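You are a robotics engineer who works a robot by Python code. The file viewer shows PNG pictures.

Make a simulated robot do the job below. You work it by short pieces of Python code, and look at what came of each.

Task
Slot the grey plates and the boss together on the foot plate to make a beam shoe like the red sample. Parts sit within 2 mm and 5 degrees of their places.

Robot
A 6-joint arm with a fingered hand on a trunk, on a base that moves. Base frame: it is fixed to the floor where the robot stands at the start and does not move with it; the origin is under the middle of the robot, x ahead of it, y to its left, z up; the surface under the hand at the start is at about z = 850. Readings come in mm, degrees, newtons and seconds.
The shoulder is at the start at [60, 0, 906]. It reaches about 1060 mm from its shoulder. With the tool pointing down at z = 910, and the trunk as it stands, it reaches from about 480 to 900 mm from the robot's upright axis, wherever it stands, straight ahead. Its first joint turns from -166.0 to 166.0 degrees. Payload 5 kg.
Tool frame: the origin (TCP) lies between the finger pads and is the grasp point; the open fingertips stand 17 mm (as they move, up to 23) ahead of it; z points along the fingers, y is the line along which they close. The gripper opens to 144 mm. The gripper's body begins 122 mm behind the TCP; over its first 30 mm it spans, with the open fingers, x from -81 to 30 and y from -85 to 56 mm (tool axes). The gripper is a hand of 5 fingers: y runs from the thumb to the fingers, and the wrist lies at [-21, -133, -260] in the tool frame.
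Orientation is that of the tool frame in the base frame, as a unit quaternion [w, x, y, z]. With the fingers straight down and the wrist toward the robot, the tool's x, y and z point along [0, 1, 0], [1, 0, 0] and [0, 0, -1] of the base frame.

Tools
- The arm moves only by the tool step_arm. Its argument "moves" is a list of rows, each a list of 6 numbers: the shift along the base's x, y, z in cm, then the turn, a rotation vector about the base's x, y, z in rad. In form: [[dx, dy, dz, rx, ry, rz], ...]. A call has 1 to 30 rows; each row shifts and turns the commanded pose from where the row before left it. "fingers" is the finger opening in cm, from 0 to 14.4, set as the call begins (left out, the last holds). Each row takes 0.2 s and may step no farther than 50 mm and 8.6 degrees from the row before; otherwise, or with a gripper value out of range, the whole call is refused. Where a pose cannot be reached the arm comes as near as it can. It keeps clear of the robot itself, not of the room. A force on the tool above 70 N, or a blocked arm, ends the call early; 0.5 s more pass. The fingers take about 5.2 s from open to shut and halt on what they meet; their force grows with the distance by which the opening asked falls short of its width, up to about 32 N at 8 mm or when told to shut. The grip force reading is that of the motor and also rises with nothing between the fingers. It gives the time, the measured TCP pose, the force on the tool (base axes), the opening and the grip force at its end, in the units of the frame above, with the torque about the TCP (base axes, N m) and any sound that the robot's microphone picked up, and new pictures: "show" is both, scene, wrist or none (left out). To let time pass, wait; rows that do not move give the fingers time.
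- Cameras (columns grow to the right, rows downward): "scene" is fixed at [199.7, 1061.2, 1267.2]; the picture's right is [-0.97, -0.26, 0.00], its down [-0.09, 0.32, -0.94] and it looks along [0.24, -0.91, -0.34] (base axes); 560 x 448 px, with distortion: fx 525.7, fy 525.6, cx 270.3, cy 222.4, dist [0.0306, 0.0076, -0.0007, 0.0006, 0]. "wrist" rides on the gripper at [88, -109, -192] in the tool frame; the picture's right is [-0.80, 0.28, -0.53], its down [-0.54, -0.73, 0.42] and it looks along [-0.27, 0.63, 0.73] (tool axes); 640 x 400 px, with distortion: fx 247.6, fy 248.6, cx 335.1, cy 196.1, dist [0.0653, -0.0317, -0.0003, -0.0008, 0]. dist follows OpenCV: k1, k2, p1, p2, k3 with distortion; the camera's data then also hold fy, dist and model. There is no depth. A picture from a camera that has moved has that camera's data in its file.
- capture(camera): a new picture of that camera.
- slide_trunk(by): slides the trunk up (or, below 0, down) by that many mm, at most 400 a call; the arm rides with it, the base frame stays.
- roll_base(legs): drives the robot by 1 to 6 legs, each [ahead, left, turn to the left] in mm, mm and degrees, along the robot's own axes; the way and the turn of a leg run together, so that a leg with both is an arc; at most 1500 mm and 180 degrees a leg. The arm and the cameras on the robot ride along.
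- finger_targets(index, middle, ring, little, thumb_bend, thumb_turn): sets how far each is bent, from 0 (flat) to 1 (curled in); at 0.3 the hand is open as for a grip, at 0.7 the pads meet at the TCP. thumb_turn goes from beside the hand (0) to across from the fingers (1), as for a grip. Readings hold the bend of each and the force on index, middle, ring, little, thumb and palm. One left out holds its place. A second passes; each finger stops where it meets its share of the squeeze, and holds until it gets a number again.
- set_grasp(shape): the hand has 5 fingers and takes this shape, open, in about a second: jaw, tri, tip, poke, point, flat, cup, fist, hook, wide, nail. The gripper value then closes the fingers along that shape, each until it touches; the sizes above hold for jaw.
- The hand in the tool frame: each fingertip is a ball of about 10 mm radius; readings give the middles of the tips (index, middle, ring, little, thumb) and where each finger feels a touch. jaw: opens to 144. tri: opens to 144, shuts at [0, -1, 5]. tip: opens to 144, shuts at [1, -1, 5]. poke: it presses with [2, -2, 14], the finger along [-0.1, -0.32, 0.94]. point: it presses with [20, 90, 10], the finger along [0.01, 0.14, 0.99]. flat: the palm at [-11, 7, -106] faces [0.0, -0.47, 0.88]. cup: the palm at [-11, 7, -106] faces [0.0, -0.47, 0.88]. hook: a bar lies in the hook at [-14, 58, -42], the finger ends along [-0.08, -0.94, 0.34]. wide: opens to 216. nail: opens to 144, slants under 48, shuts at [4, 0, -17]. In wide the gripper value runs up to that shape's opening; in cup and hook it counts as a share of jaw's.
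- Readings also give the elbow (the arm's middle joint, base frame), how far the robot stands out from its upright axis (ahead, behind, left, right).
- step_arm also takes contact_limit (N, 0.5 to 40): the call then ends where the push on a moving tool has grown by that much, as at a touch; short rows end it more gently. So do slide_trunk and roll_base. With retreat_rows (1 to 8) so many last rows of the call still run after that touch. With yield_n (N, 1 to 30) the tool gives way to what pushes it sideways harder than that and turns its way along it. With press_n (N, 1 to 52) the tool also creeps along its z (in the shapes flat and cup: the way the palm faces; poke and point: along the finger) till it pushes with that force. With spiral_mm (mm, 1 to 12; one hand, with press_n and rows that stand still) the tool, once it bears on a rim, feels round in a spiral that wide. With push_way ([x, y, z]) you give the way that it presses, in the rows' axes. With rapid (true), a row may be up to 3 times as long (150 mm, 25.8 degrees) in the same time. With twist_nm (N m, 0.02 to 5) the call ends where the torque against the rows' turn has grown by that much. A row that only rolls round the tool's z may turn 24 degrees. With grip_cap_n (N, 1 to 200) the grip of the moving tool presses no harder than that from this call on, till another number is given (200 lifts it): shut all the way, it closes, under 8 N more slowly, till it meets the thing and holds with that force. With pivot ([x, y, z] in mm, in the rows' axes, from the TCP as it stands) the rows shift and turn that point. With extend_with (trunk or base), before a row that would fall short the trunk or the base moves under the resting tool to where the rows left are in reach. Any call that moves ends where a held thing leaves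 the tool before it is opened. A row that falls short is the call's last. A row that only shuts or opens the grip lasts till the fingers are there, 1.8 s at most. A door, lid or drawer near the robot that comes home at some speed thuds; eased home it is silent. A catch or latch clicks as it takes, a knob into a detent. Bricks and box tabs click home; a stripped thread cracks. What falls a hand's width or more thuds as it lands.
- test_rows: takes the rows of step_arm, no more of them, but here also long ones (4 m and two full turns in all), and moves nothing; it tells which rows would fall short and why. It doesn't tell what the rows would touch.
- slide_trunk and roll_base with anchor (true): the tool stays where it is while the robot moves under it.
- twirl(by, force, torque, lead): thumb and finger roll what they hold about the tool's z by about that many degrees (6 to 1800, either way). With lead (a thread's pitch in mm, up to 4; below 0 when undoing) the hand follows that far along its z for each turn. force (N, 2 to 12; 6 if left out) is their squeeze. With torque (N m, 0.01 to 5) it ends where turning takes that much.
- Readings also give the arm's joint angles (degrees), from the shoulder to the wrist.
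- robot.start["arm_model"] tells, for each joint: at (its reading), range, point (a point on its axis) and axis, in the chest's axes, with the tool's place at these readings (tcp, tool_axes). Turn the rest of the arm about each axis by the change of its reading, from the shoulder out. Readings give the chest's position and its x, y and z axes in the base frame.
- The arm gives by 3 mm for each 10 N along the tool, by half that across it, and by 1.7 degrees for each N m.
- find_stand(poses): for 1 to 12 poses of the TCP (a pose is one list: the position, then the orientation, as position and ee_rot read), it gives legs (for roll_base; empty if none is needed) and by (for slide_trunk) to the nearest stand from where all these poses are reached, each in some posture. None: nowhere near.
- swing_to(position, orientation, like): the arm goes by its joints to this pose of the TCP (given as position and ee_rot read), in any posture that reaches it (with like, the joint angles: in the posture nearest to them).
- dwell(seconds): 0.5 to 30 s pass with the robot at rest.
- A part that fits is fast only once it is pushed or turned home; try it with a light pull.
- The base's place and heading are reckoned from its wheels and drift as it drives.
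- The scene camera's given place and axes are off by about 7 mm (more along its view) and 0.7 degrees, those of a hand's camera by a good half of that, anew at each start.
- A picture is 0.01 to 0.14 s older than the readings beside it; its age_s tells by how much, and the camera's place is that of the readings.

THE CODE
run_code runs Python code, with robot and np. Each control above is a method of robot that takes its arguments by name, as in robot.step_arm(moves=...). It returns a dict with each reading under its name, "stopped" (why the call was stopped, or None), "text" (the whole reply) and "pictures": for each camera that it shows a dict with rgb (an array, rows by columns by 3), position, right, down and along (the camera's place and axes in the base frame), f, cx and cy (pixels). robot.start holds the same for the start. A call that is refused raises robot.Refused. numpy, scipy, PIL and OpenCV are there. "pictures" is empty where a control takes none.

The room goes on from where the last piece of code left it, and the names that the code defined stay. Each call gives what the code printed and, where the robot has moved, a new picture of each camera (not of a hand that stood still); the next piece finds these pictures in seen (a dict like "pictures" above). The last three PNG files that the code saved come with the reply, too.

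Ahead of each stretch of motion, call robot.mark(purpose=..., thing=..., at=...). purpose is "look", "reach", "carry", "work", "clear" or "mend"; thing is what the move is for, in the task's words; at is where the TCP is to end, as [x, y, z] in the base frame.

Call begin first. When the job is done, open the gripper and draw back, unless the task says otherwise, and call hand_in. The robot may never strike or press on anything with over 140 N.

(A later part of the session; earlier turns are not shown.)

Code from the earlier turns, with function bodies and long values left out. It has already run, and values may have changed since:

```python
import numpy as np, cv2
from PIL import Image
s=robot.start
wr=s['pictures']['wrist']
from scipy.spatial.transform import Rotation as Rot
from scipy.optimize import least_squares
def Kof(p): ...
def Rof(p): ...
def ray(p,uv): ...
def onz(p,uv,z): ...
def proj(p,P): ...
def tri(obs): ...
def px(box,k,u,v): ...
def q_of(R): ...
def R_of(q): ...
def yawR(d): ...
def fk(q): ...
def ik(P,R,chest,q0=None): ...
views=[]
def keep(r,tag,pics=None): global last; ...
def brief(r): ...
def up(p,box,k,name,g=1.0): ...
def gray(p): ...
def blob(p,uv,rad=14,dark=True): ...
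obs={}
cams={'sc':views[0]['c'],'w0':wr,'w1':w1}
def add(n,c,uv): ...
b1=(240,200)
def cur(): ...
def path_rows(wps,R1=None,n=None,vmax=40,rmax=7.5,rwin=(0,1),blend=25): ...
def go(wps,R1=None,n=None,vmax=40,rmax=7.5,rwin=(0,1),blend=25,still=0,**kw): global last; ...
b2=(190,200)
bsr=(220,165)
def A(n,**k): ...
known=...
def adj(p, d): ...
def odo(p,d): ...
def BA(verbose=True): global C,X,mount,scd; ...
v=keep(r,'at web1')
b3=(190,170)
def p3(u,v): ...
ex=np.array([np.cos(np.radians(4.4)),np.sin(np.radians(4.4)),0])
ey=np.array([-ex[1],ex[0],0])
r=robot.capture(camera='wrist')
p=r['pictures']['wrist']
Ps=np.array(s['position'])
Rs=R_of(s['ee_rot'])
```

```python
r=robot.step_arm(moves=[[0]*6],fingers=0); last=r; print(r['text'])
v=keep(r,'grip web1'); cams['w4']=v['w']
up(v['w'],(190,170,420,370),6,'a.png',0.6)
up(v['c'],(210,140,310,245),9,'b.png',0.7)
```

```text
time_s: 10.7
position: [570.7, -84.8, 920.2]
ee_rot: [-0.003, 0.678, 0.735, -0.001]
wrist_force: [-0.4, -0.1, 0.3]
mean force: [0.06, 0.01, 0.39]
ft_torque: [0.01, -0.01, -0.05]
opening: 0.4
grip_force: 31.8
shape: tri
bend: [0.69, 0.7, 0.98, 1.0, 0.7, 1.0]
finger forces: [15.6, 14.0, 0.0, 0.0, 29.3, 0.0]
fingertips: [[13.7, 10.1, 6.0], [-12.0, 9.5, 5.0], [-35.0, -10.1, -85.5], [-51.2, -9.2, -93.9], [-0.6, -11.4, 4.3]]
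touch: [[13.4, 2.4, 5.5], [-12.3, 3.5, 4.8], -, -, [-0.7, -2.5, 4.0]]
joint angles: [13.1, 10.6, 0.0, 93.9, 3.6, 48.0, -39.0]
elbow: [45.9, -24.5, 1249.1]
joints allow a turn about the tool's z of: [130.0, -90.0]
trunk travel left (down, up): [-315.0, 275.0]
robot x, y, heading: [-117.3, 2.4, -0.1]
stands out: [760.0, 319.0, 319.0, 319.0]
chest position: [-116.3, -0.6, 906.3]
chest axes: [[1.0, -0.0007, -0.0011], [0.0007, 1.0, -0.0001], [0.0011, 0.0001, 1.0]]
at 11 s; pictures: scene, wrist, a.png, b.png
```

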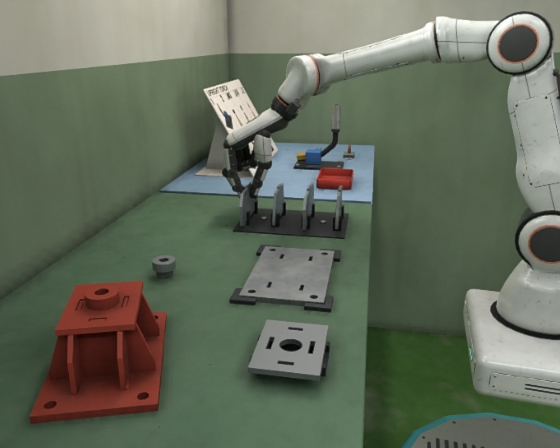

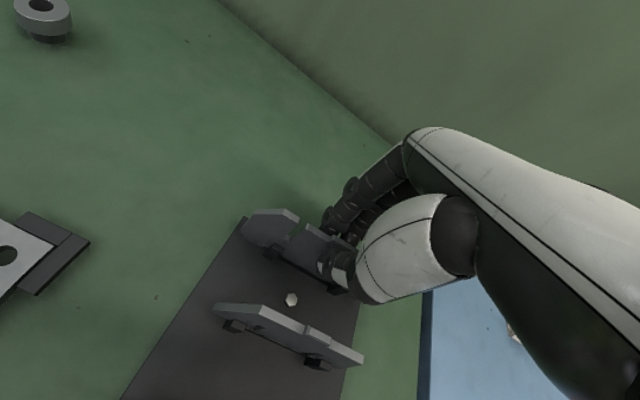

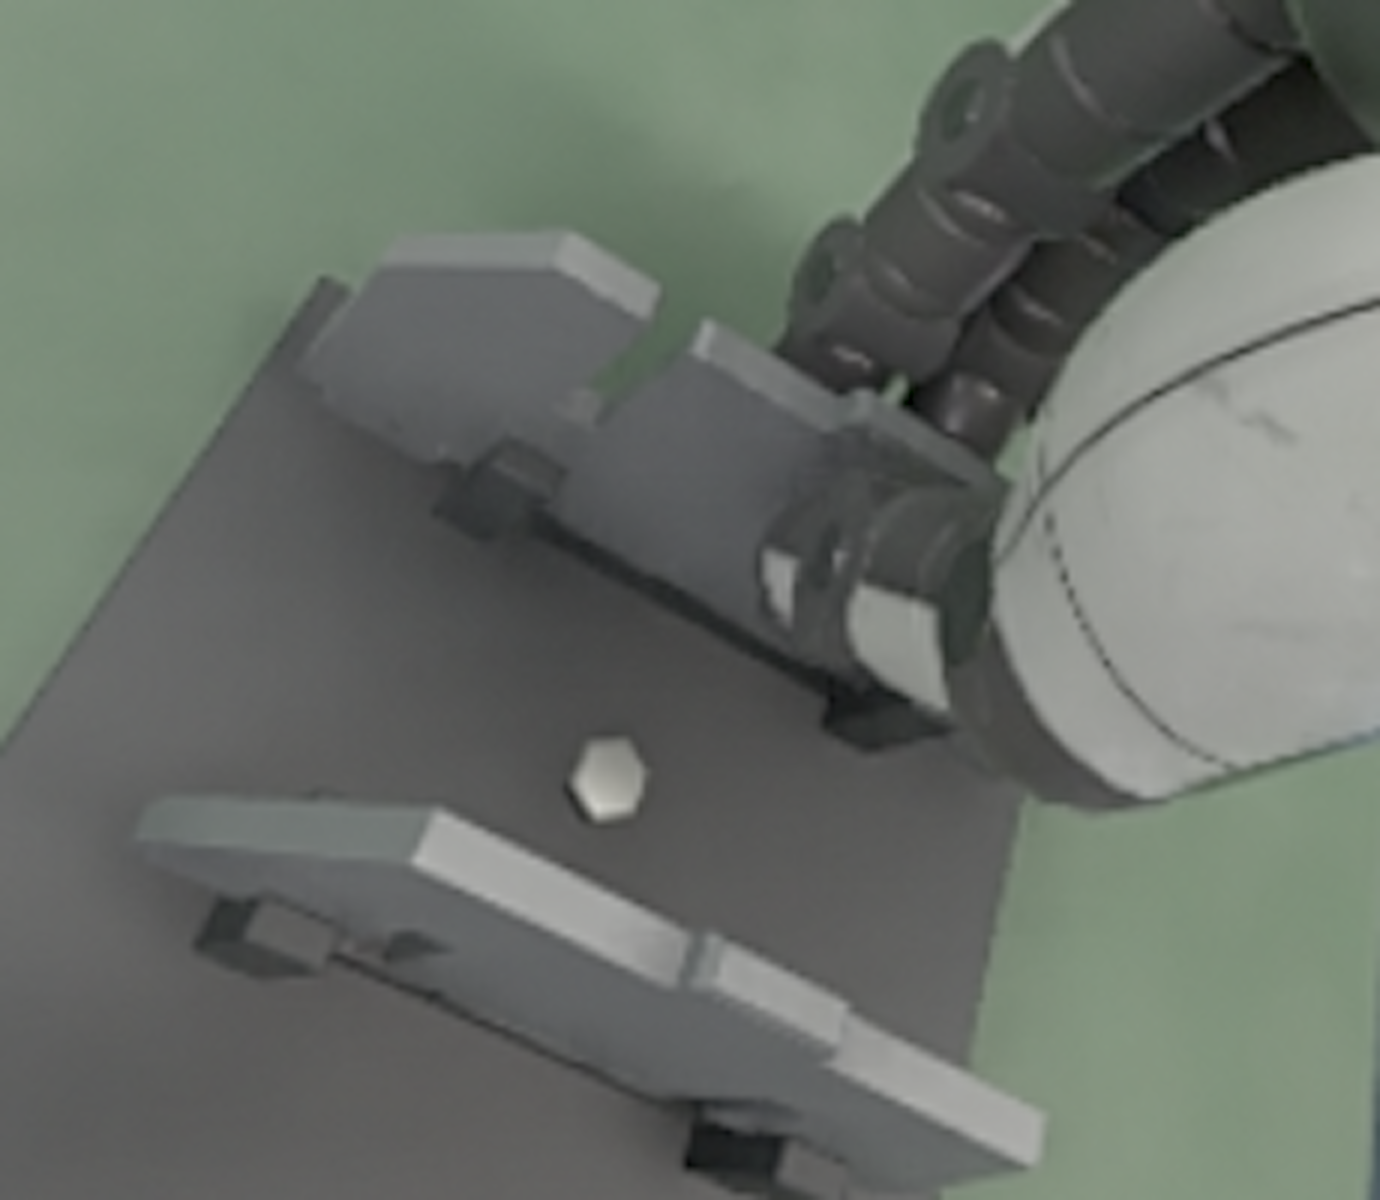

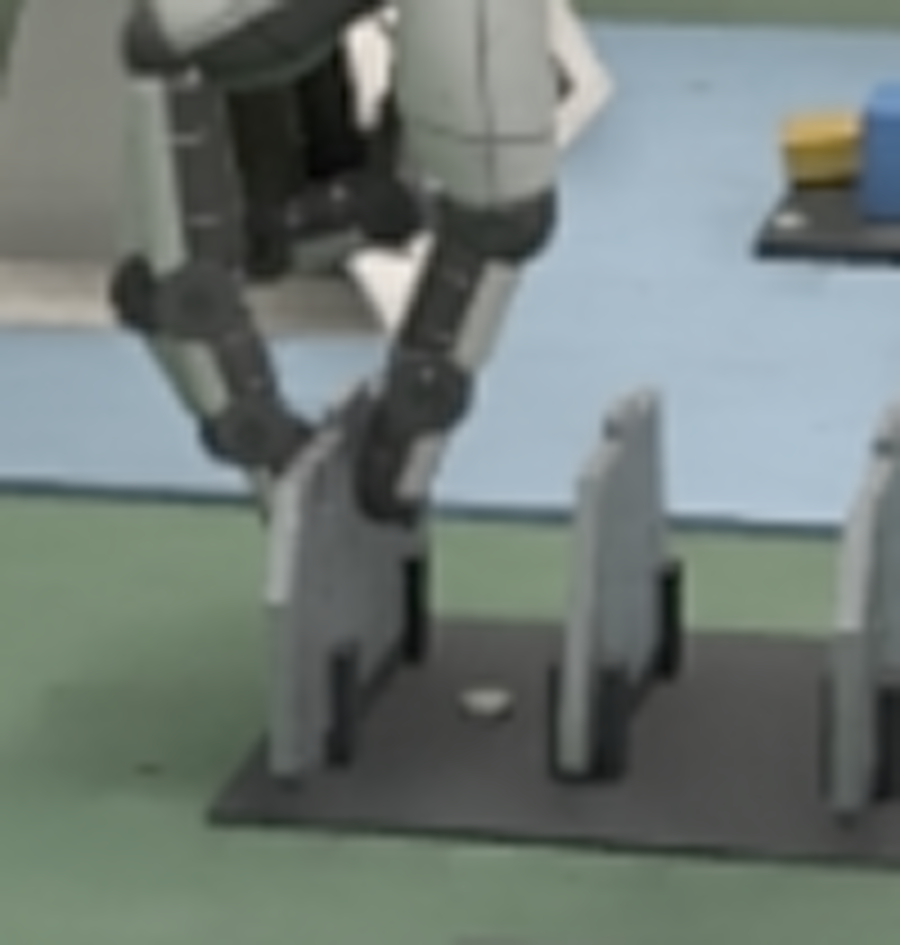

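```python
robot.mark(purpose='carry',thing='grey plate (first long web) to the foot plate',at=[431,197,918])
rows=path_rows([(570.7,-84.8,960)],vmax=12)
r=robot.step_arm(moves=rows); last=r; brief(r)
if r['stopped'] is None and r['finger forces'][4]>15:
    r=go([(569,-70,985),(555,110,985),(431.3,197,975),(431.3,197,943)],yawR(4.35),vmax=30,blend=50,still=2)
v=keep(r,'hover web1'); cams['w5']=v['w']
up(v['w'],(170,170,420,400),6,'a.png',0.7)
up(v['c'],(225,180,345,315),9,'b.png',0.7)
```

```text
{'stopped': None, 'time_s': 12.2, 'position': [568.3, -82.5, 961.2], 'ee_rot': [-0.003, 0.678, 0.735, -0.001], 'wrist_force': [-1.0, -0.4, -5.3], 'ft_torque': [0.05, -0.01, 0.01], 'opening': 0.3, 'grip_force': 31.5, 'finger forces': [14.4, 13.7, 0.0, 0.0, 28.2, 0.0], 'fingertips': [[13.7, 10.1, 6.0], [-12.0, 9.5, 5.0], [-34.2, -7.0, -92.5], [-53.3, -7.6, -100.1], [-0.6, -11.4, 4.3]]}
{'stopped': None, 'time_s': 16.3, 'position': [432.5, 196.3, 941.0], 'ee_rot': [0.001, 0.679, 0.734, 0.001], 'wrist_force': [-0.1, -0.7, -5.7], 'ft_torque': [0.02, 0.0, 0.0], 'opening': 0.3, 'grip_force': 31.5, 'finger forces': [14.4, 13.8, 0.0, 0.1, 28.1, 0.0], 'fingertips': [[13.7, 10.1, 6.0], [-12.0, 9.5, 5.0], [-34.2, -7.0, -92.5], [-53.3, -7.6, -100.1], [-0.6, -11.4, 4.3]]}
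at 16 s; pictures: scene, wrist, a.png, b.png
```

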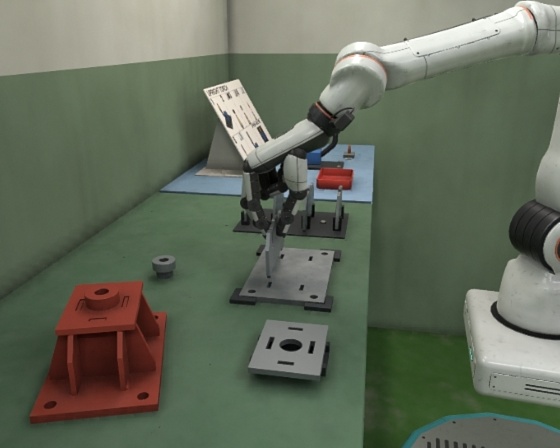

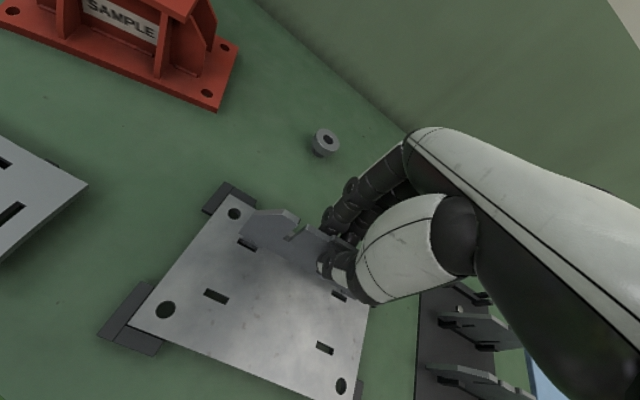

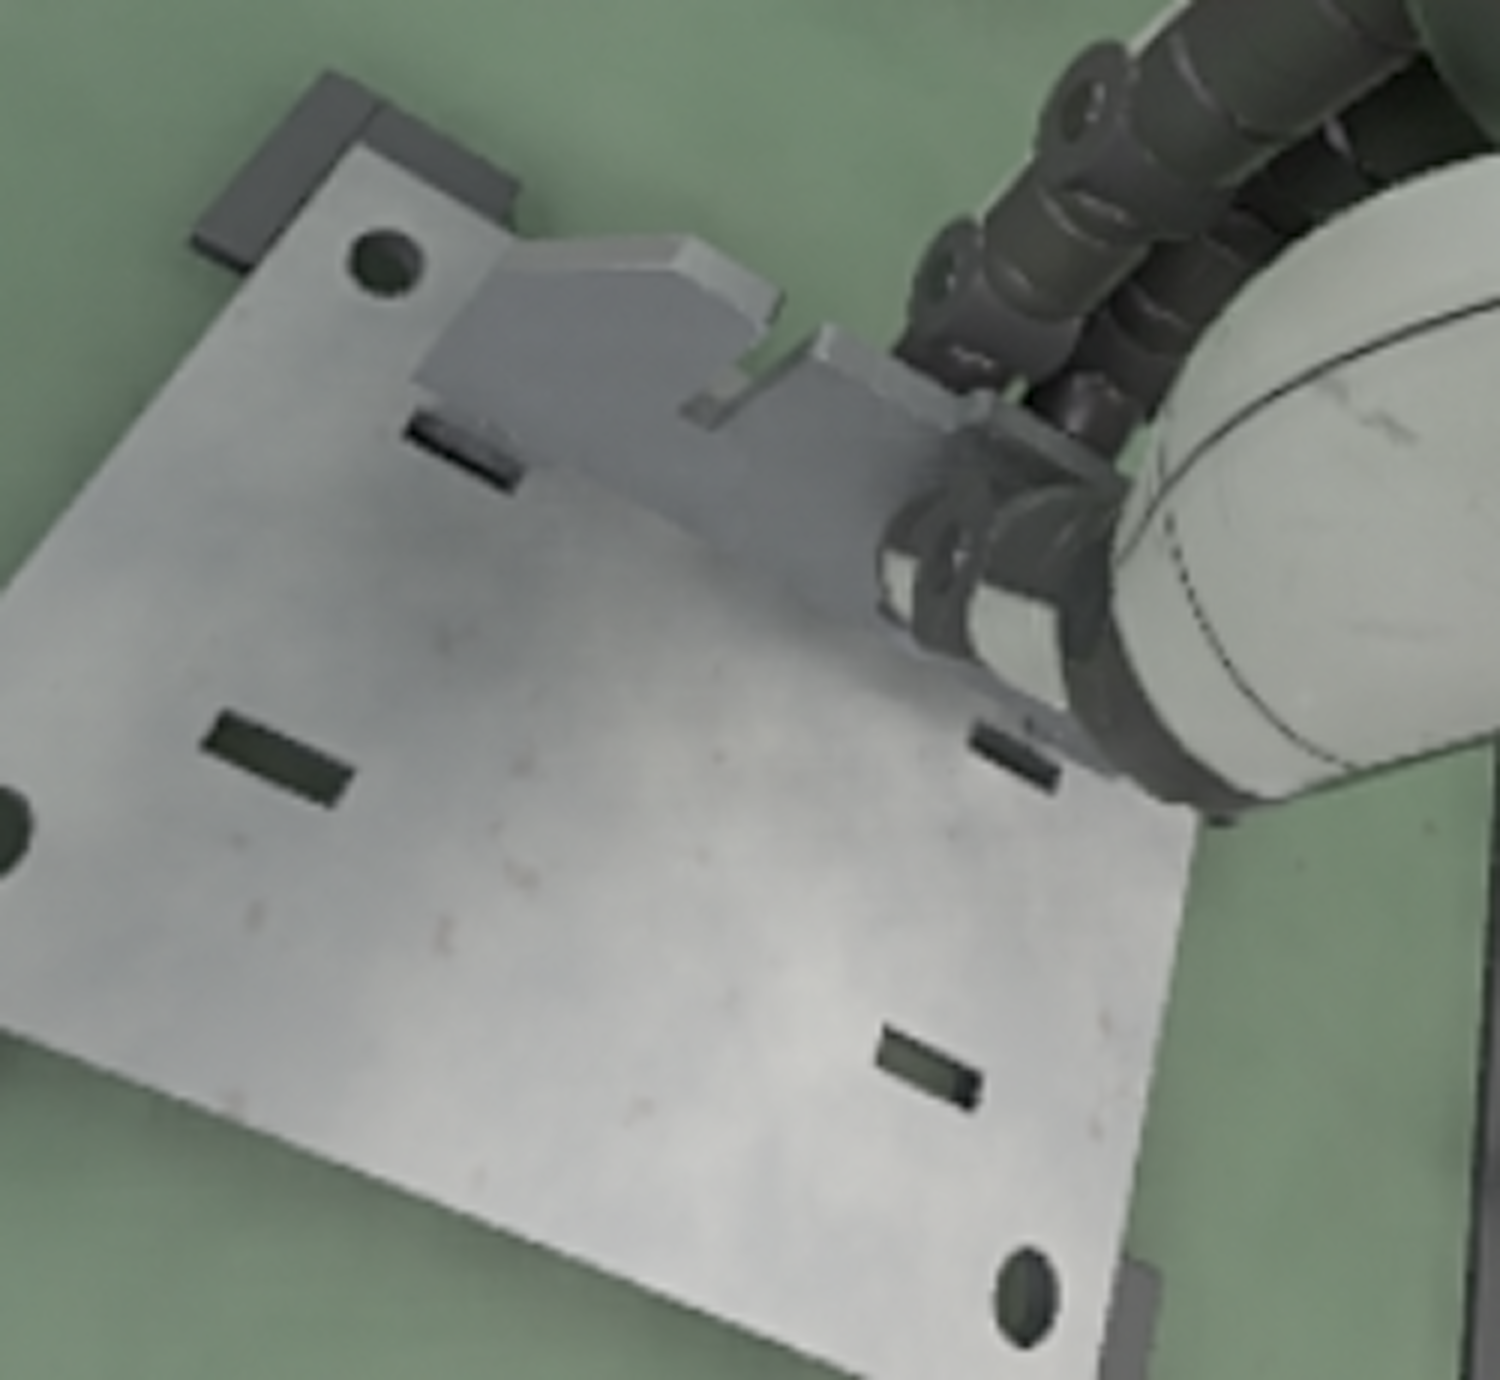

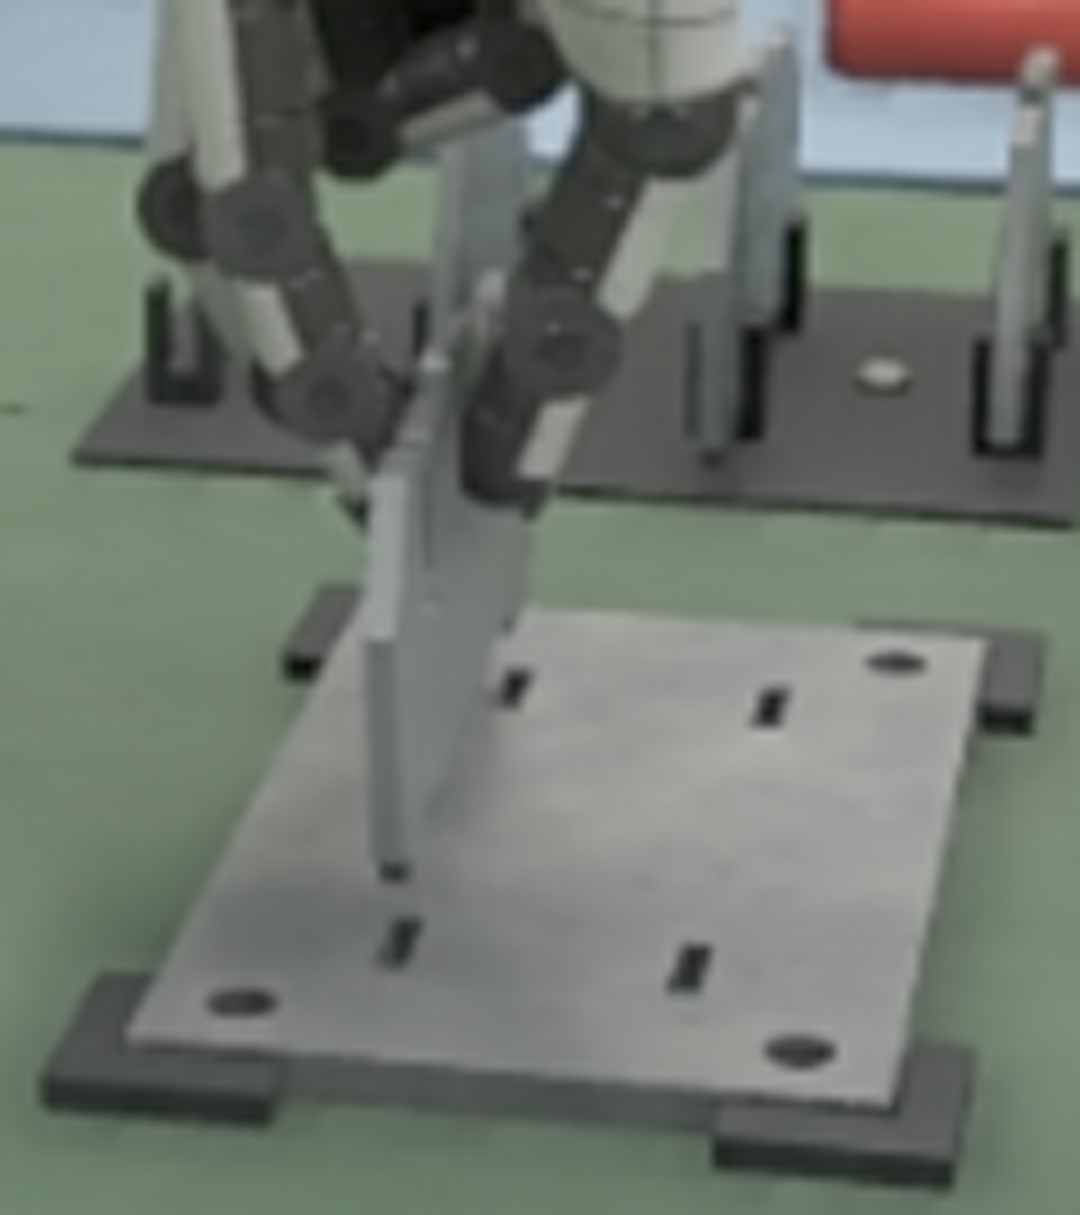

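```python
w5=cams['w5']
for n,a in {'sMP':(277,758),'sPM':(1013,757),'sMM':(928,1068),'hPP':(386,262),'hMM':(1026,1296)}.items(): add(n,'w5',blob(w5,px((170,170),6,*a),20))
add('hMP','w5',blob(w5,(165,310),20)); add('boss','w5',blob(w5,(328,139),8))
cams.pop('w4',None)
import inspect
def BA(verbose=True):
    global C,X,mount,scd
    names=[n for n in obs if len(obs[n])>1]; wk=[c for c in cams if c!='sc']
    X0=np.array([tri([(cams[c],u) for c,u in obs[n].items()])[0] for n in names])
    def build(x):
        C={'sc':adj(cams['sc'],x[6:12])}
        for i,c in enumerate(wk):
            p=adj(cams[c],x[:6]+x[15+6*i:21+6*i]); C[c]=odo(p,x[12:15]) if c=='w0' else p
        return C,dict(zip(names,x[15+6*len(wk):].reshape(-1,3)))
    per={c:[n for n in names if c in obs[n]] for c in cams}
    sig={n:(0.12 if n[0] in 'sht' else 0.4) for n in names}
    def f(x):
        C,X=build(x); r=[x[:3]/2.5,x[3:6]/.3,x[6:9]/6,x[9:12]/.6,x[12:14]/4,[x[14]/.4]]
        for i in range(len(wk)): r+=[x[15+6*i:18+6*i]/.8,x[18+6*i:21+6*i]/.1]
        for c in cams:
            if per[c]: r.append(((proj(C[c],[X[n] for n in per[c]])-[obs[n][c] for n in per[c]])/np.array([[sig[n]] for n in per[c]])).ravel())
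        for c,P,uv,sg in known: r.append((proj(C[c],P)[0]-uv)/sg)
        z=np.array([X[n][2] for n in names if n[0] in 'sh' and len(n)==3]); r.append((z-z.mean())/.1)
        return np.concatenate(r)
    o=least_squares(f,np.r_[np.zeros(15+6*len(wk)),X0.ravel()],loss='soft_l1',f_scale=2,x_scale='jac')
    C,X=build(o.x); mount=o.x[:6]; scd=o.x[6:12]
    sd=np.sqrt(np.diag(np.linalg.inv(o.jac.T@o.jac)))
    print('mount',mount,sd[:6],'scene',scd,'odo',o.x[12:15],'cost',o.cost); print(dict(zip(wk,o.x[15:15+6*len(wk)].reshape(-1,6))))
    for n in names:
        if verbose or n[0] in 'shtb' or 'tab' in n: print(n,X[n],{c:(proj(C[c],X[n])[0]-u).round(1).tolist() for c,u in obs[n].items()})
BA(False)
def upc(p,box,k,name,lo=None,hi=None,segs=None,cam=None,pts=None):
    a=p.get('f32',p['rgb']).astype(np.float32)[box[1]:box[3],box[0]:box[2]]
    lo=np.percentile(a,1) if lo is None else lo; hi=np.percentile(a,99) if hi is None else hi
    a=cv2.resize(a,None,fx=k,fy=k,interpolation=cv2.INTER_CUBIC)
    a=np.ascontiguousarray((255*np.clip((a-lo)/(hi-lo),0,1)).astype(np.uint8))
    if segs is not None:
        for col,S in segs:
            for P,Q in S:
                L=(proj(cam,np.linspace(P,Q,6))-box[:2]+.5)*k-.5
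                cv2.polylines(a,[np.round(L*16).astype(np.int32)],False,col,1,cv2.LINE_AA,4)
    if pts is not None:
        for u in pts: cv2.circle(a,tuple(np.round((np.array(u)-box[:2]+.5)*k-.5).astype(int).tolist()),2,(255,255,0),-1)
    Image.fromarray(a).save(name)
upc(w5,(230,200,320,265),14,'a.png',30,130)
upc(w5,(295,255,375,315),14,'b.png',30,150)
upc(v['c'],(250,205,300,295),14,'c.png',30,160)
```

```text
mount [-2.2  -2.3  -1.41  0.16  0.08 -0.01] [1.04 1.09 1.74 0.15 0.14 0.13] scene [-2.2  -0.77  9.48  0.1  -0.54 -0.19] odo [ 2.44 -0.45 -0.07] cost 252.57258444414947
{'w0': array([ 0.26, -0.23, -0.23, -0.01, -0.  , -0.  ]), 'w1': array([ 0.35, -0.06, -0.14,  0.02,  0.04, -0.07]), 'w2': array([ 0.29, -0.03,  1.27, -0.  ,  0.11, -0.03]), 'w3': array([-1.46,  0.38, -0.48, -0.03, -0.04,  0.05]), 'w5': array([-0.  , -0.27, -0.3 ,  0.04, -0.09,  0.05])}
sPP [424.67 262.2  860.73] {'sc': [-0.0, 0.0], 'w0': [-0.0, 0.0], 'w1': [0.0, -0.0]}
sPM [434.44 136.29 860.8 ] {'sc': [-0.0, 0.0], 'w0': [0.1, -0.1], 'w1': [0.1, -0.2], 'w5': [-5.2, 8.2]}
sMM [378.27 131.95 860.72] {'sc': [0.0, 0.1], 'w0': [-0.0, 0.1], 'w1': [-0.0, 0.0], 'w5': [0.1, -0.1]}
sMP [368.63 257.98 860.7 ] {'sc': [-0.1, -0.0], 'w1': [-0.1, -0.0], 'w5': [0.0, 0.0]}
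hPP [446.1  293.98 860.69] {'sc': [0.1, -0.0], 'w1': [-0.0, 0.1], 'w5': [0.0, -0.1]}
hPM [460.49 108.35 860.72] {'sc': [0.0, -0.1], 'w0': [-0.1, 0.0], 'w1': [-0.0, 0.1], 'w2': [0.0, -0.0]}
hMM [356.38 100.29 860.69] {'sc': [0.1, -0.0], 'w1': [-0.1, -0.0], 'w5': [0.1, -0.0]}
hMP [342.26 285.86 860.74] {'sc': [-0.1, -0.0], 'w1': [0.0, 0.0], 'w5': [-0.0, 0.0]}
w1tab [569.17 -81.2  939.17] {'w2': [0.4, 0.0], 'w1': [-0.7, 0.1], 'w0': [-0.3, 0.3], 'sc': [-0.5, -0.3]}
r1tab [499.07 -87.22 940.09] {'w2': [-0.5, 0.0], 'w1': [0.2, 0.5], 'sc': [-0.4, -0.0], 'w3': [0.3, -0.1]}
bolt [533.75 -84.45 857.81] {'w2': [-0.2, 0.1], 'w0': [0.3, 0.2], 'sc': [0.3, 0.1], 'w3': [0.1, -0.3]}
boss [624.99 256.82 881.76] {'w2': [-0.0, 0.3], 'w1': [0.1, -0.1], 'w0': [0.0, 0.0], 'sc': [0.2, -0.0], 'w5': [-0.0, -0.6]}
at 16 s; pictures: a.png, b.png, c.png
```

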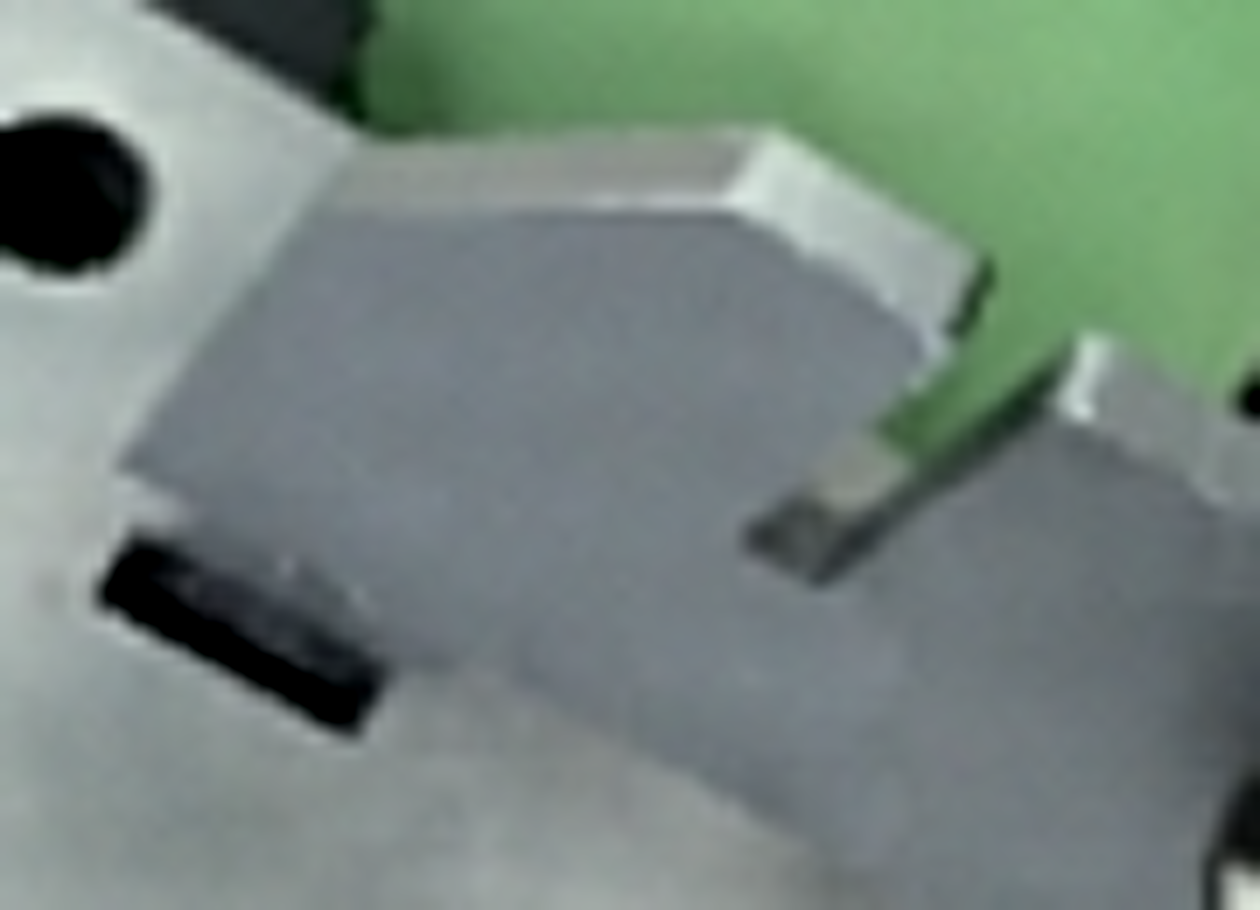

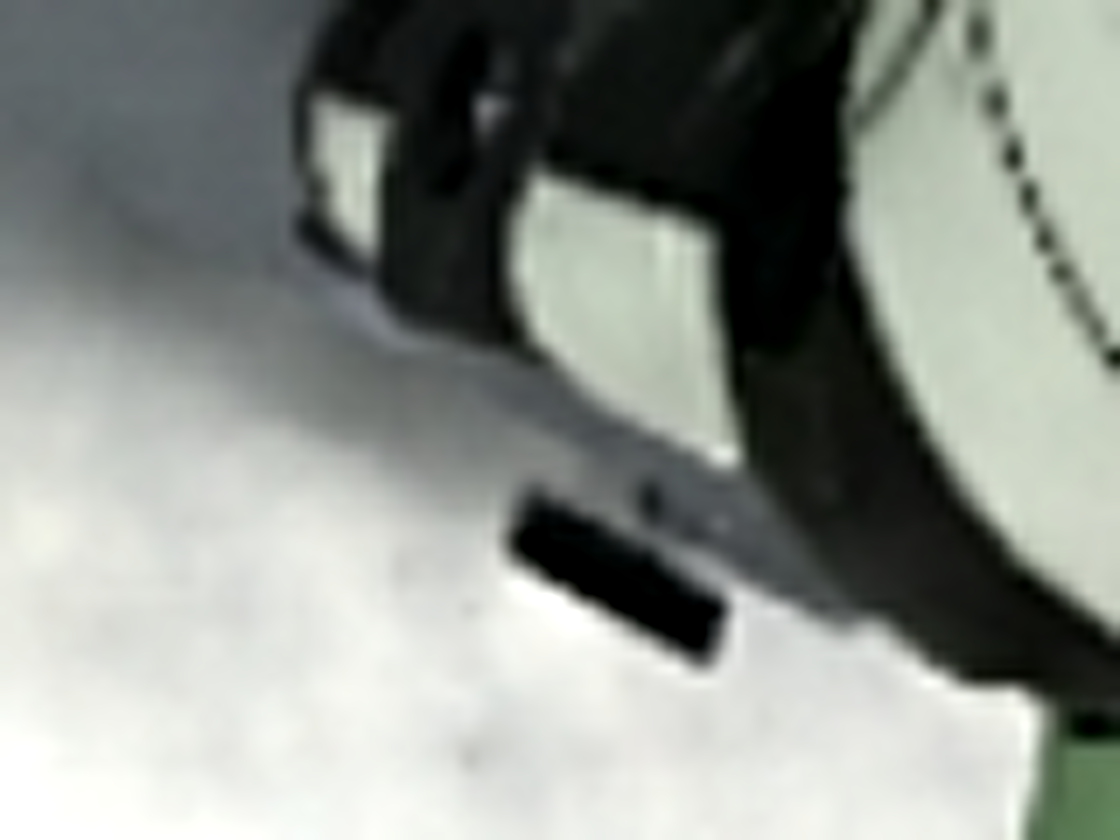

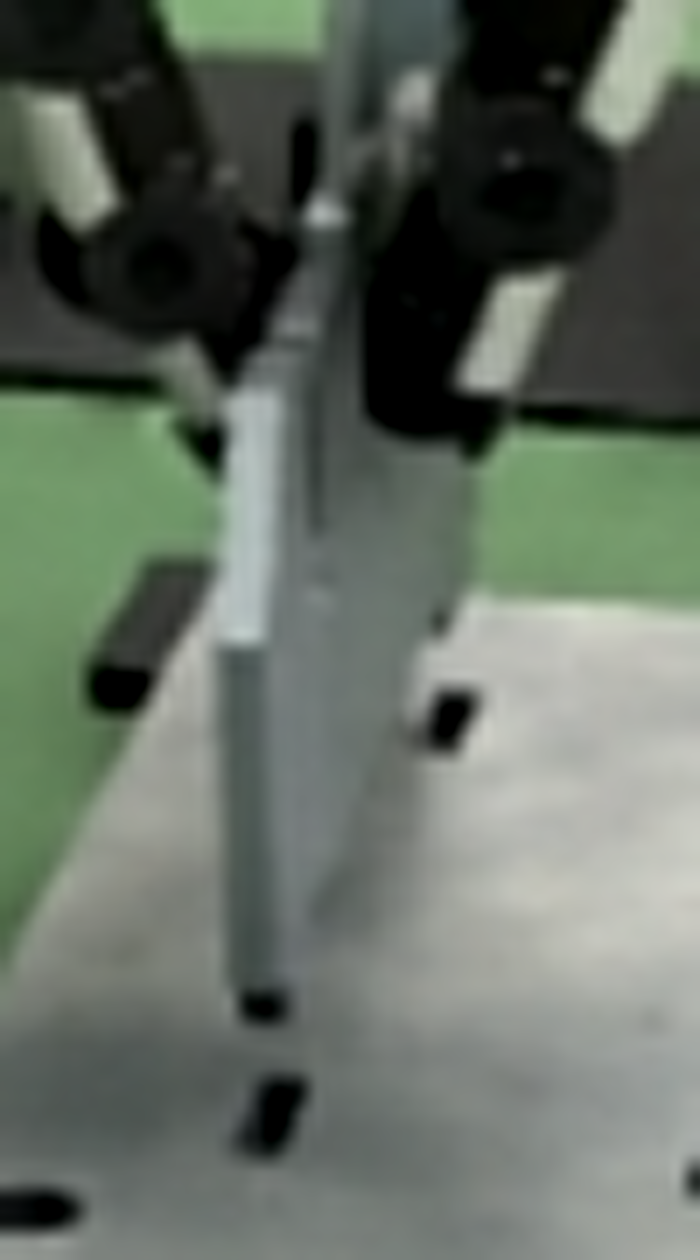

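```python
obs['sPM']['w5']=np.array(px((295,255),14,619,576)); BA(False)
S4=np.array([X[n] for n in('sPP','sPM','sMM','sMP')]); H4=np.array([X[n] for n in('hPP','hPM','hMM','hMP')])
Fc=np.r_[S4,H4].mean(0); d=(S4[0]-S4[1]+S4[3]-S4[2]+H4[0]-H4[1]+H4[3]-H4[2]); Fy=np.degrees(np.arctan2(-d[0],d[1])); FR=Rot.from_euler('z',Fy,degrees=True)
print(Fc,Fy,FR.inv().apply(np.r_[S4,H4]-Fc))
for a in [(223,708),(358,768),(335,809),(198,746)]: print(FR.inv().apply(onz(C['w5'],px((170,170),6,*a),Fc[2])-Fc))
def F(P): return Fc+FR.apply(P)
def Fi(P): return FR.inv().apply(np.array(P)-Fc)
def place(pose,P): # pose in foot frame: xyz + rotvec(deg)
    return F(np.array(pose[:3])+Rot.from_rotvec(pose[3:],degrees=True).apply(P))
sh0=dict(L=80.5,T=61.5,K=45,H=70,S=42,W=3.5,D=35,t=3,tw=15,th=6,ch=1)
def wpt(sh,n,side):
    g=sh; v,w={'top':(g['T'],g['H']),'knee':(g['L'],g['K']),'bot':(g['L'],0),'sbo':(g['S']+g['W'],g['D']),'sbi':(g['S']-g['W'],g['D']),
     'sto':(g['S']+g['W']+g['ch'],g['H']),'sti':(g['S']-g['W']-g['ch'],g['H']),'tf':(g['tw'],g['H']),'tt':(g['tw']-1,g['H']+g['th']),'tc':(0,g['H']+g['th'])}[n.strip('-')]
    return np.array([side*g['t'],-v if n[0]=='-' else v,w])
pa=lambda u,v:px((230,200),14,u,v); pb=lambda u,v:px((295,255),14,u,v); pc=lambda u,v:px((250,205),14,u,v)
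p2=lambda u,v:px(b2,7,u,v); p1=lambda u,v:px(b1,8,u,v); ps=lambda u,v:px(bsr,8,u,v)
PO=[(1,'w5','top',-1,pa(725,205)),(1,'w5','top',1,pa(772,127)),(1,'w5','knee',-1,pa(313,210)),(1,'w5','knee',1,pa(365,143)),(1,'w5','bot',-1,pa(117,465)),
(1,'w5','sbo',-1,pa(740,545)),(1,'w5','sbi',-1,pa(820,587)),(1,'w5','sto',-1,pa(935,335)),(1,'w5','sto',1,pa(980,255)),(1,'w5','sti',-1,pa(1080,420)),(1,'w5','sti',1,pa(1112,337)),
(1,'sc','knee',0,pc(243,643)),(1,'sc','top',0,pc(255,388)),(1,'sc','bot',0,pc(255,990)),(1,'sc','tt',0,pc(325,208)),(1,'sc','-top',0,pc(415,78)),(1,'sc','-bot',-1,pc(470,595)),
(0,'w3','top',-1,p3(548,277)),(0,'w3','top',1,p3(568,241)),(0,'w3','knee',-1,p3(372,274)),(0,'w3','knee',1,p3(393,243)),(0,'w3','bot',-1,p3(303,371)),(0,'w3','sto',-1,p3(641,334)),(0,'w3','sti',-1,p3(692,366)),(0,'w3','sti',1,p3(708,331)),(0,'w3','tf',-1,p3(826,443)),
(0,'w2','top',-1,p2(483,214)),(0,'w2','top',1,p2(501,180)),(0,'w2','knee',-1,p2(322,212)),(0,'w2','bot',-1,p2(262,295)),(0,'w2','sto',-1,p2(573,266)),(0,'w2','sti',-1,p2(622,294)),(0,'w2','tf',-1,p2(750,366)),(0,'w2','tc',0,p2(846,384)),(0,'w2','-tf',-1,p2(922,465)),(0,'w2','sbi',-1,p2(535,355)),
(0,'w1','top',0,p1(641,98)),(0,'w1','knee',0,p1(525,103)),(0,'w1','tc',0,p1(862,203)),(0,'w1','-sti',0,p1(968,278)),(0,'w1','-sto',0,p1(988,293)),
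(0,'sc','knee',0,ps(172,333)),(0,'sc','top',0,ps(188,224)),(0,'sc','bot',0,ps(175,487)),(0,'sc','-top',0,ps(281,122))]
LO=[(1,'w5','bot','-bot',-1,u) for u in(pa(520,675),pa(830,850),pb(500,405),pb(570,445))]
def linedist(cam,P,Q,uv):
    o=np.array(cam['position']); n=np.cross(P-o,Q-o); return ray(cam,uv)@n/np.linalg.norm(n)*cam['f']
keys=list(sh0)
def f(x):
    sh=dict(zip(keys,x[12:])); r=[(x[12:]-list(sh0.values()))/3,[x[3]/.1,x[5]/.4]]
    for k,c,n,sd,uv in PO: r.append((proj(C[c],place(x[6*k:6*k+6],wpt(sh,n,sd)))[0]-uv)/.4)
    for k,c,a,b,sd,uv in LO: r.append([linedist(C[c],place(x[6*k:6*k+6],wpt(sh,a,sd)),place(x[6*k:6*k+6],wpt(sh,b,sd)),uv)/.4])
    return np.concatenate(r)
o=least_squares(f,np.r_[Fi((569,-81,864)),0,0,0,28,0,24,0,0,0,list(sh0.values())],loss='soft_l1',f_scale=2)
sd=np.sqrt(np.diag(np.linalg.inv(o.jac.T@o.jac)))
WS=dict(zip(keys,o.x[12:].round(2).tolist())); print(WS,o.x[:6],'\nheld',o.x[6:12],sd[6:12],o.cost)
for k,c,n,sd_,uv in PO: print(k,c,n,sd_,proj(C[c],place(o.x[6*k:6*k+6],wpt(WS,n,sd_)))[0]-uv)
hp=o.x[6:12].copy(); rack_web1=o.x[:6].copy()
```

```text
mount [-2.66 -1.87 -1.61  0.27  0.18  0.03] [1.03 1.08 1.75 0.15 0.13 0.13] scene [-2.96 -0.74  9.71  0.1  -0.51 -0.17] odo [ 2.02 -0.37 -0.07] cost 31.62511070786122
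{'w0': array([ 0.23, -0.2 , -0.22, -0.  , -0.01,  0.  ]), 'w1': array([ 0.32,  0.11,  0.01, -0.01, -0.  , -0.05]), 'w2': array([ 0.33, -0.03,  1.15, -0.01,  0.11, -0.02]), 'w3': array([-1.34,  0.28, -0.49, -0.03, -0.03,  0.06]), 'w5': array([-0.08, -0.34, -0.44,  0.08, -0.04,  0.02])}
sPP [424.99 262.18 860.69] {'sc': [0.0, 0.0], 'w0': [-0.0, -0.0], 'w1': [0.0, 0.0]}
sPM [434.57 136.35 860.69] {'sc': [0.0, 0.1], 'w0': [0.0, -0.0], 'w1': [-0.0, -0.1], 'w5': [0.0, 0.0]}
sMM [378.6  131.98 860.7 ] {'sc': [0.0, 0.1], 'w0': [0.0, 0.0], 'w1': [0.0, -0.0], 'w5': [-0.0, -0.0]}
sMP [369.01 257.99 860.65] {'sc': [-0.1, -0.0], 'w1': [-0.0, -0.1], 'w5': [0.0, 0.1]}
hPP [446.53 294.01 860.66] {'sc': [0.0, -0.0], 'w1': [-0.0, 0.0], 'w5': [0.0, -0.1]}
hPM [460.75 108.4  860.68] {'sc': [0.0, -0.0], 'w0': [-0.0, -0.0], 'w1': [-0.0, 0.1], 'w2': [0.0, -0.0]}
hMM [356.74 100.3  860.66] {'sc': [0.1, -0.1], 'w1': [0.0, -0.1], 'w5': [-0.0, -0.0]}
hMP [342.64 285.86 860.68] {'sc': [-0.1, -0.0], 'w1': [0.0, 0.0], 'w5': [-0.0, 0.0]}
w1tab [569.24 -81.2  939.19] {'w2': [0.4, 0.0], 'w1': [-0.7, 0.1], 'w0': [-0.3, 0.3], 'sc': [-0.5, -0.4]}
r1tab [499.06 -87.14 940.09] {'w2': [-0.5, 0.0], 'w1': [0.2, 0.5], 'sc': [-0.3, -0.0], 'w3': [0.3, -0.1]}
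bolt [533.98 -84.42 857.82] {'w2': [-0.2, 0.1], 'w0': [0.2, 0.1], 'sc': [0.3, 0.1], 'w3': [0.1, -0.3]}
boss [625.27 256.83 882.11] {'w2': [-0.0, 0.2], 'w1': [0.0, -0.1], 'w0': [0.1, -0.0], 'sc': [0.1, -0.1], 'w5': [-0.2, -0.3]}
[401.73 197.13 860.67] 4.358663994430833 [[ 28.14  63.09   0.01]
 [ 28.12 -63.1    0.01]
 [-28.02 -63.21   0.03]
 [-28.    63.16  -0.02]
 [ 52.03  93.19  -0.02]
 [ 52.1  -92.96   0.  ]
 [-52.21 -93.13  -0.02]
 [-52.18  92.96   0.  ]]
[-24.86  74.17   0.  ]
[-24.46  51.53   0.  ]
[-30.88  51.47   0.  ]
[-30.86  74.22   0.  ]
{'L': 80.18, 'T': 62.1, 'K': 44.94, 'H': 70.74, 'S': 42.39, 'W': 3.02, 'D': 35.44, 't': 3.06, 'tw': 15.57, 'th': 6.29, 'ch': 1.56} [ 146.11 -290.73    3.56    0.01   -0.62    0.14] 
held [29.26 -0.86 23.22  0.7   1.26  1.04] [0.32 0.45 0.62 0.28 0.34 0.21] 62.925773238258984
1 w5 top -1 [0.59 0.11]
1 w5 top 1 [0.14 0.01]
1 w5 knee -1 [0.1  0.58]
1 w5 knee 1 [-0.3 -0. ]
1 w5 bot -1 [-0.39 -0.11]
1 w5 sbo -1 [-0.33 -0.34]
1 w5 sbi -1 [-0.55 -0.22]
1 w5 sto -1 [1.13 0.15]
1 w5 sto 1 [0.47 0.14]
1 w5 sti -1 [-0.16 -0.46]
1 w5 sti 1 [-0.09 -0.29]
1 sc knee 0 [-0.19  0.22]
1 sc top 0 [0.56 0.12]
1 sc bot 0 [-0.47  0.27]
1 sc tt 0 [0.28 0.54]
1 sc -top 0 [0.74 0.32]
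1 sc -bot -1 [ 0.28 -4.94]
0 w3 top -1 [-0.16 -0.16]
0 w3 top 1 [-0.35  0.12]
0 w3 knee -1 [0.39 0.18]
0 w3 knee 1 [ 0.37 -0.03]
0 w3 bot -1 [-1.07  0.17]
0 w3 sto -1 [-0.16 -0.21]
0 w3 sti -1 [0.41 0.01]
0 w3 sti 1 [0.35 0.02]
0 w3 tf -1 [-0.78  0.15]
0 w2 top -1 [-0.26  0.24]
0 w2 top 1 [-0.02  0.28]
0 w2 knee -1 [ 0.47 -0.09]
0 w2 bot -1 [-0.1   0.07]
0 w2 sto -1 [-0.28 -0.  ]
0 w2 sti -1 [0.27 0.24]
0 w2 tf -1 [-0.32 -0.06]
0 w2 tc 0 [1.47 0.21]
0 w2 -tf -1 [-1.46 -0.89]
0 w2 sbi -1 [ 0.3  -0.31]
0 w1 top 0 [-0.03 -0.18]
0 w1 knee 0 [ 0.42 -0.19]
0 w1 tc 0 [0.03 0.12]
0 w1 -sti 0 [-0.22  0.09]
0 w1 -sto 0 [0.77 0.17]
0 sc knee 0 [-0.11  0.05]
0 sc top 0 [-0.26  0.26]
0 sc bot 0 [-0.31 -0.16]
0 sc -top 0 [ 0.13 -0.94]
at 16 s; pictures: none, as the robot has not moved
```

```python
PO=[p for p in PO if not(p[1]=='sc' and p[2]=='-bot')]
o=least_squares(f,o.x,loss='soft_l1',f_scale=2); sd=np.sqrt(np.diag(np.linalg.inv(o.jac.T@o.jac)))
WS=dict(zip(keys,o.x[12:].round(2).tolist())); print(WS,o.x[:6],'\nheld',o.x[6:12],sd[6:12],o.cost); hp=o.x[6:12].copy()
def web_outline(g):
    h=[(g['tw']-1,g['H']+g['th']),(g['tw'],g['H']),(g['S']-g['W']-g['ch'],g['H']),(g['S']-g['W'],g['H']-2),(g['S']-g['W'],g['D']),(g['S']+g['W'],g['D']),(g['S']+g['W'],g['H']-2),(g['S']+g['W']+g['ch'],g['H']),(g['T'],g['H']),(g['L'],g['K']),(g['L'],0),(74,0),(74,-5),(73,-8),(53,-8),(52,-5),(52,0)]
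    return h+[(-a,b) for a,b in h[::-1]]
def prism(out,t=3,sides=(-1,1),cross=True):
    S=[]
    for i in range(len(out)):
        a,b=out[i],out[(i+1)%len(out)]
        for sd in sides: S.append((np.array([sd*t,*a]),np.array([sd*t,*b])))
        if cross: S.append((np.array([-t,*a]),np.array([t,*a])))
    return S
def posed(S,pose): return [(place(pose,a),place(pose,b)) for a,b in S]
sc5=views[-1]['c']
def ov(pose,out): return [((255,0,0),posed(prism(out,sides=(-1,),cross=False),pose)),((0,255,255),posed(prism(out,sides=(1,),cross=False),pose))]
upc(w5,(228,198,375,312),10,'a.png',20,150,ov(hp,web_outline(WS)),C['w5'])
upc(sc5,(250,205,300,295),14,'b.png',30,160,ov(hp,web_outline(WS)),C['sc'])
```

```text
{'L': 80.58, 'T': 62.25, 'K': 44.26, 'H': 69.68, 'S': 42.59, 'W': 3.01, 'D': 34.68, 't': 3.07, 'tw': 15.69, 'th': 6.17, 'ch': 1.59} [ 145.93 -291.03    4.16    0.     -0.25    0.17] 
held [28.64 -1.61 24.65  0.17  1.62  0.74] [0.37 0.44 0.65 0.27 0.35 0.24] 38.11612970387617
at 16 s; pictures: a.png, b.png
```

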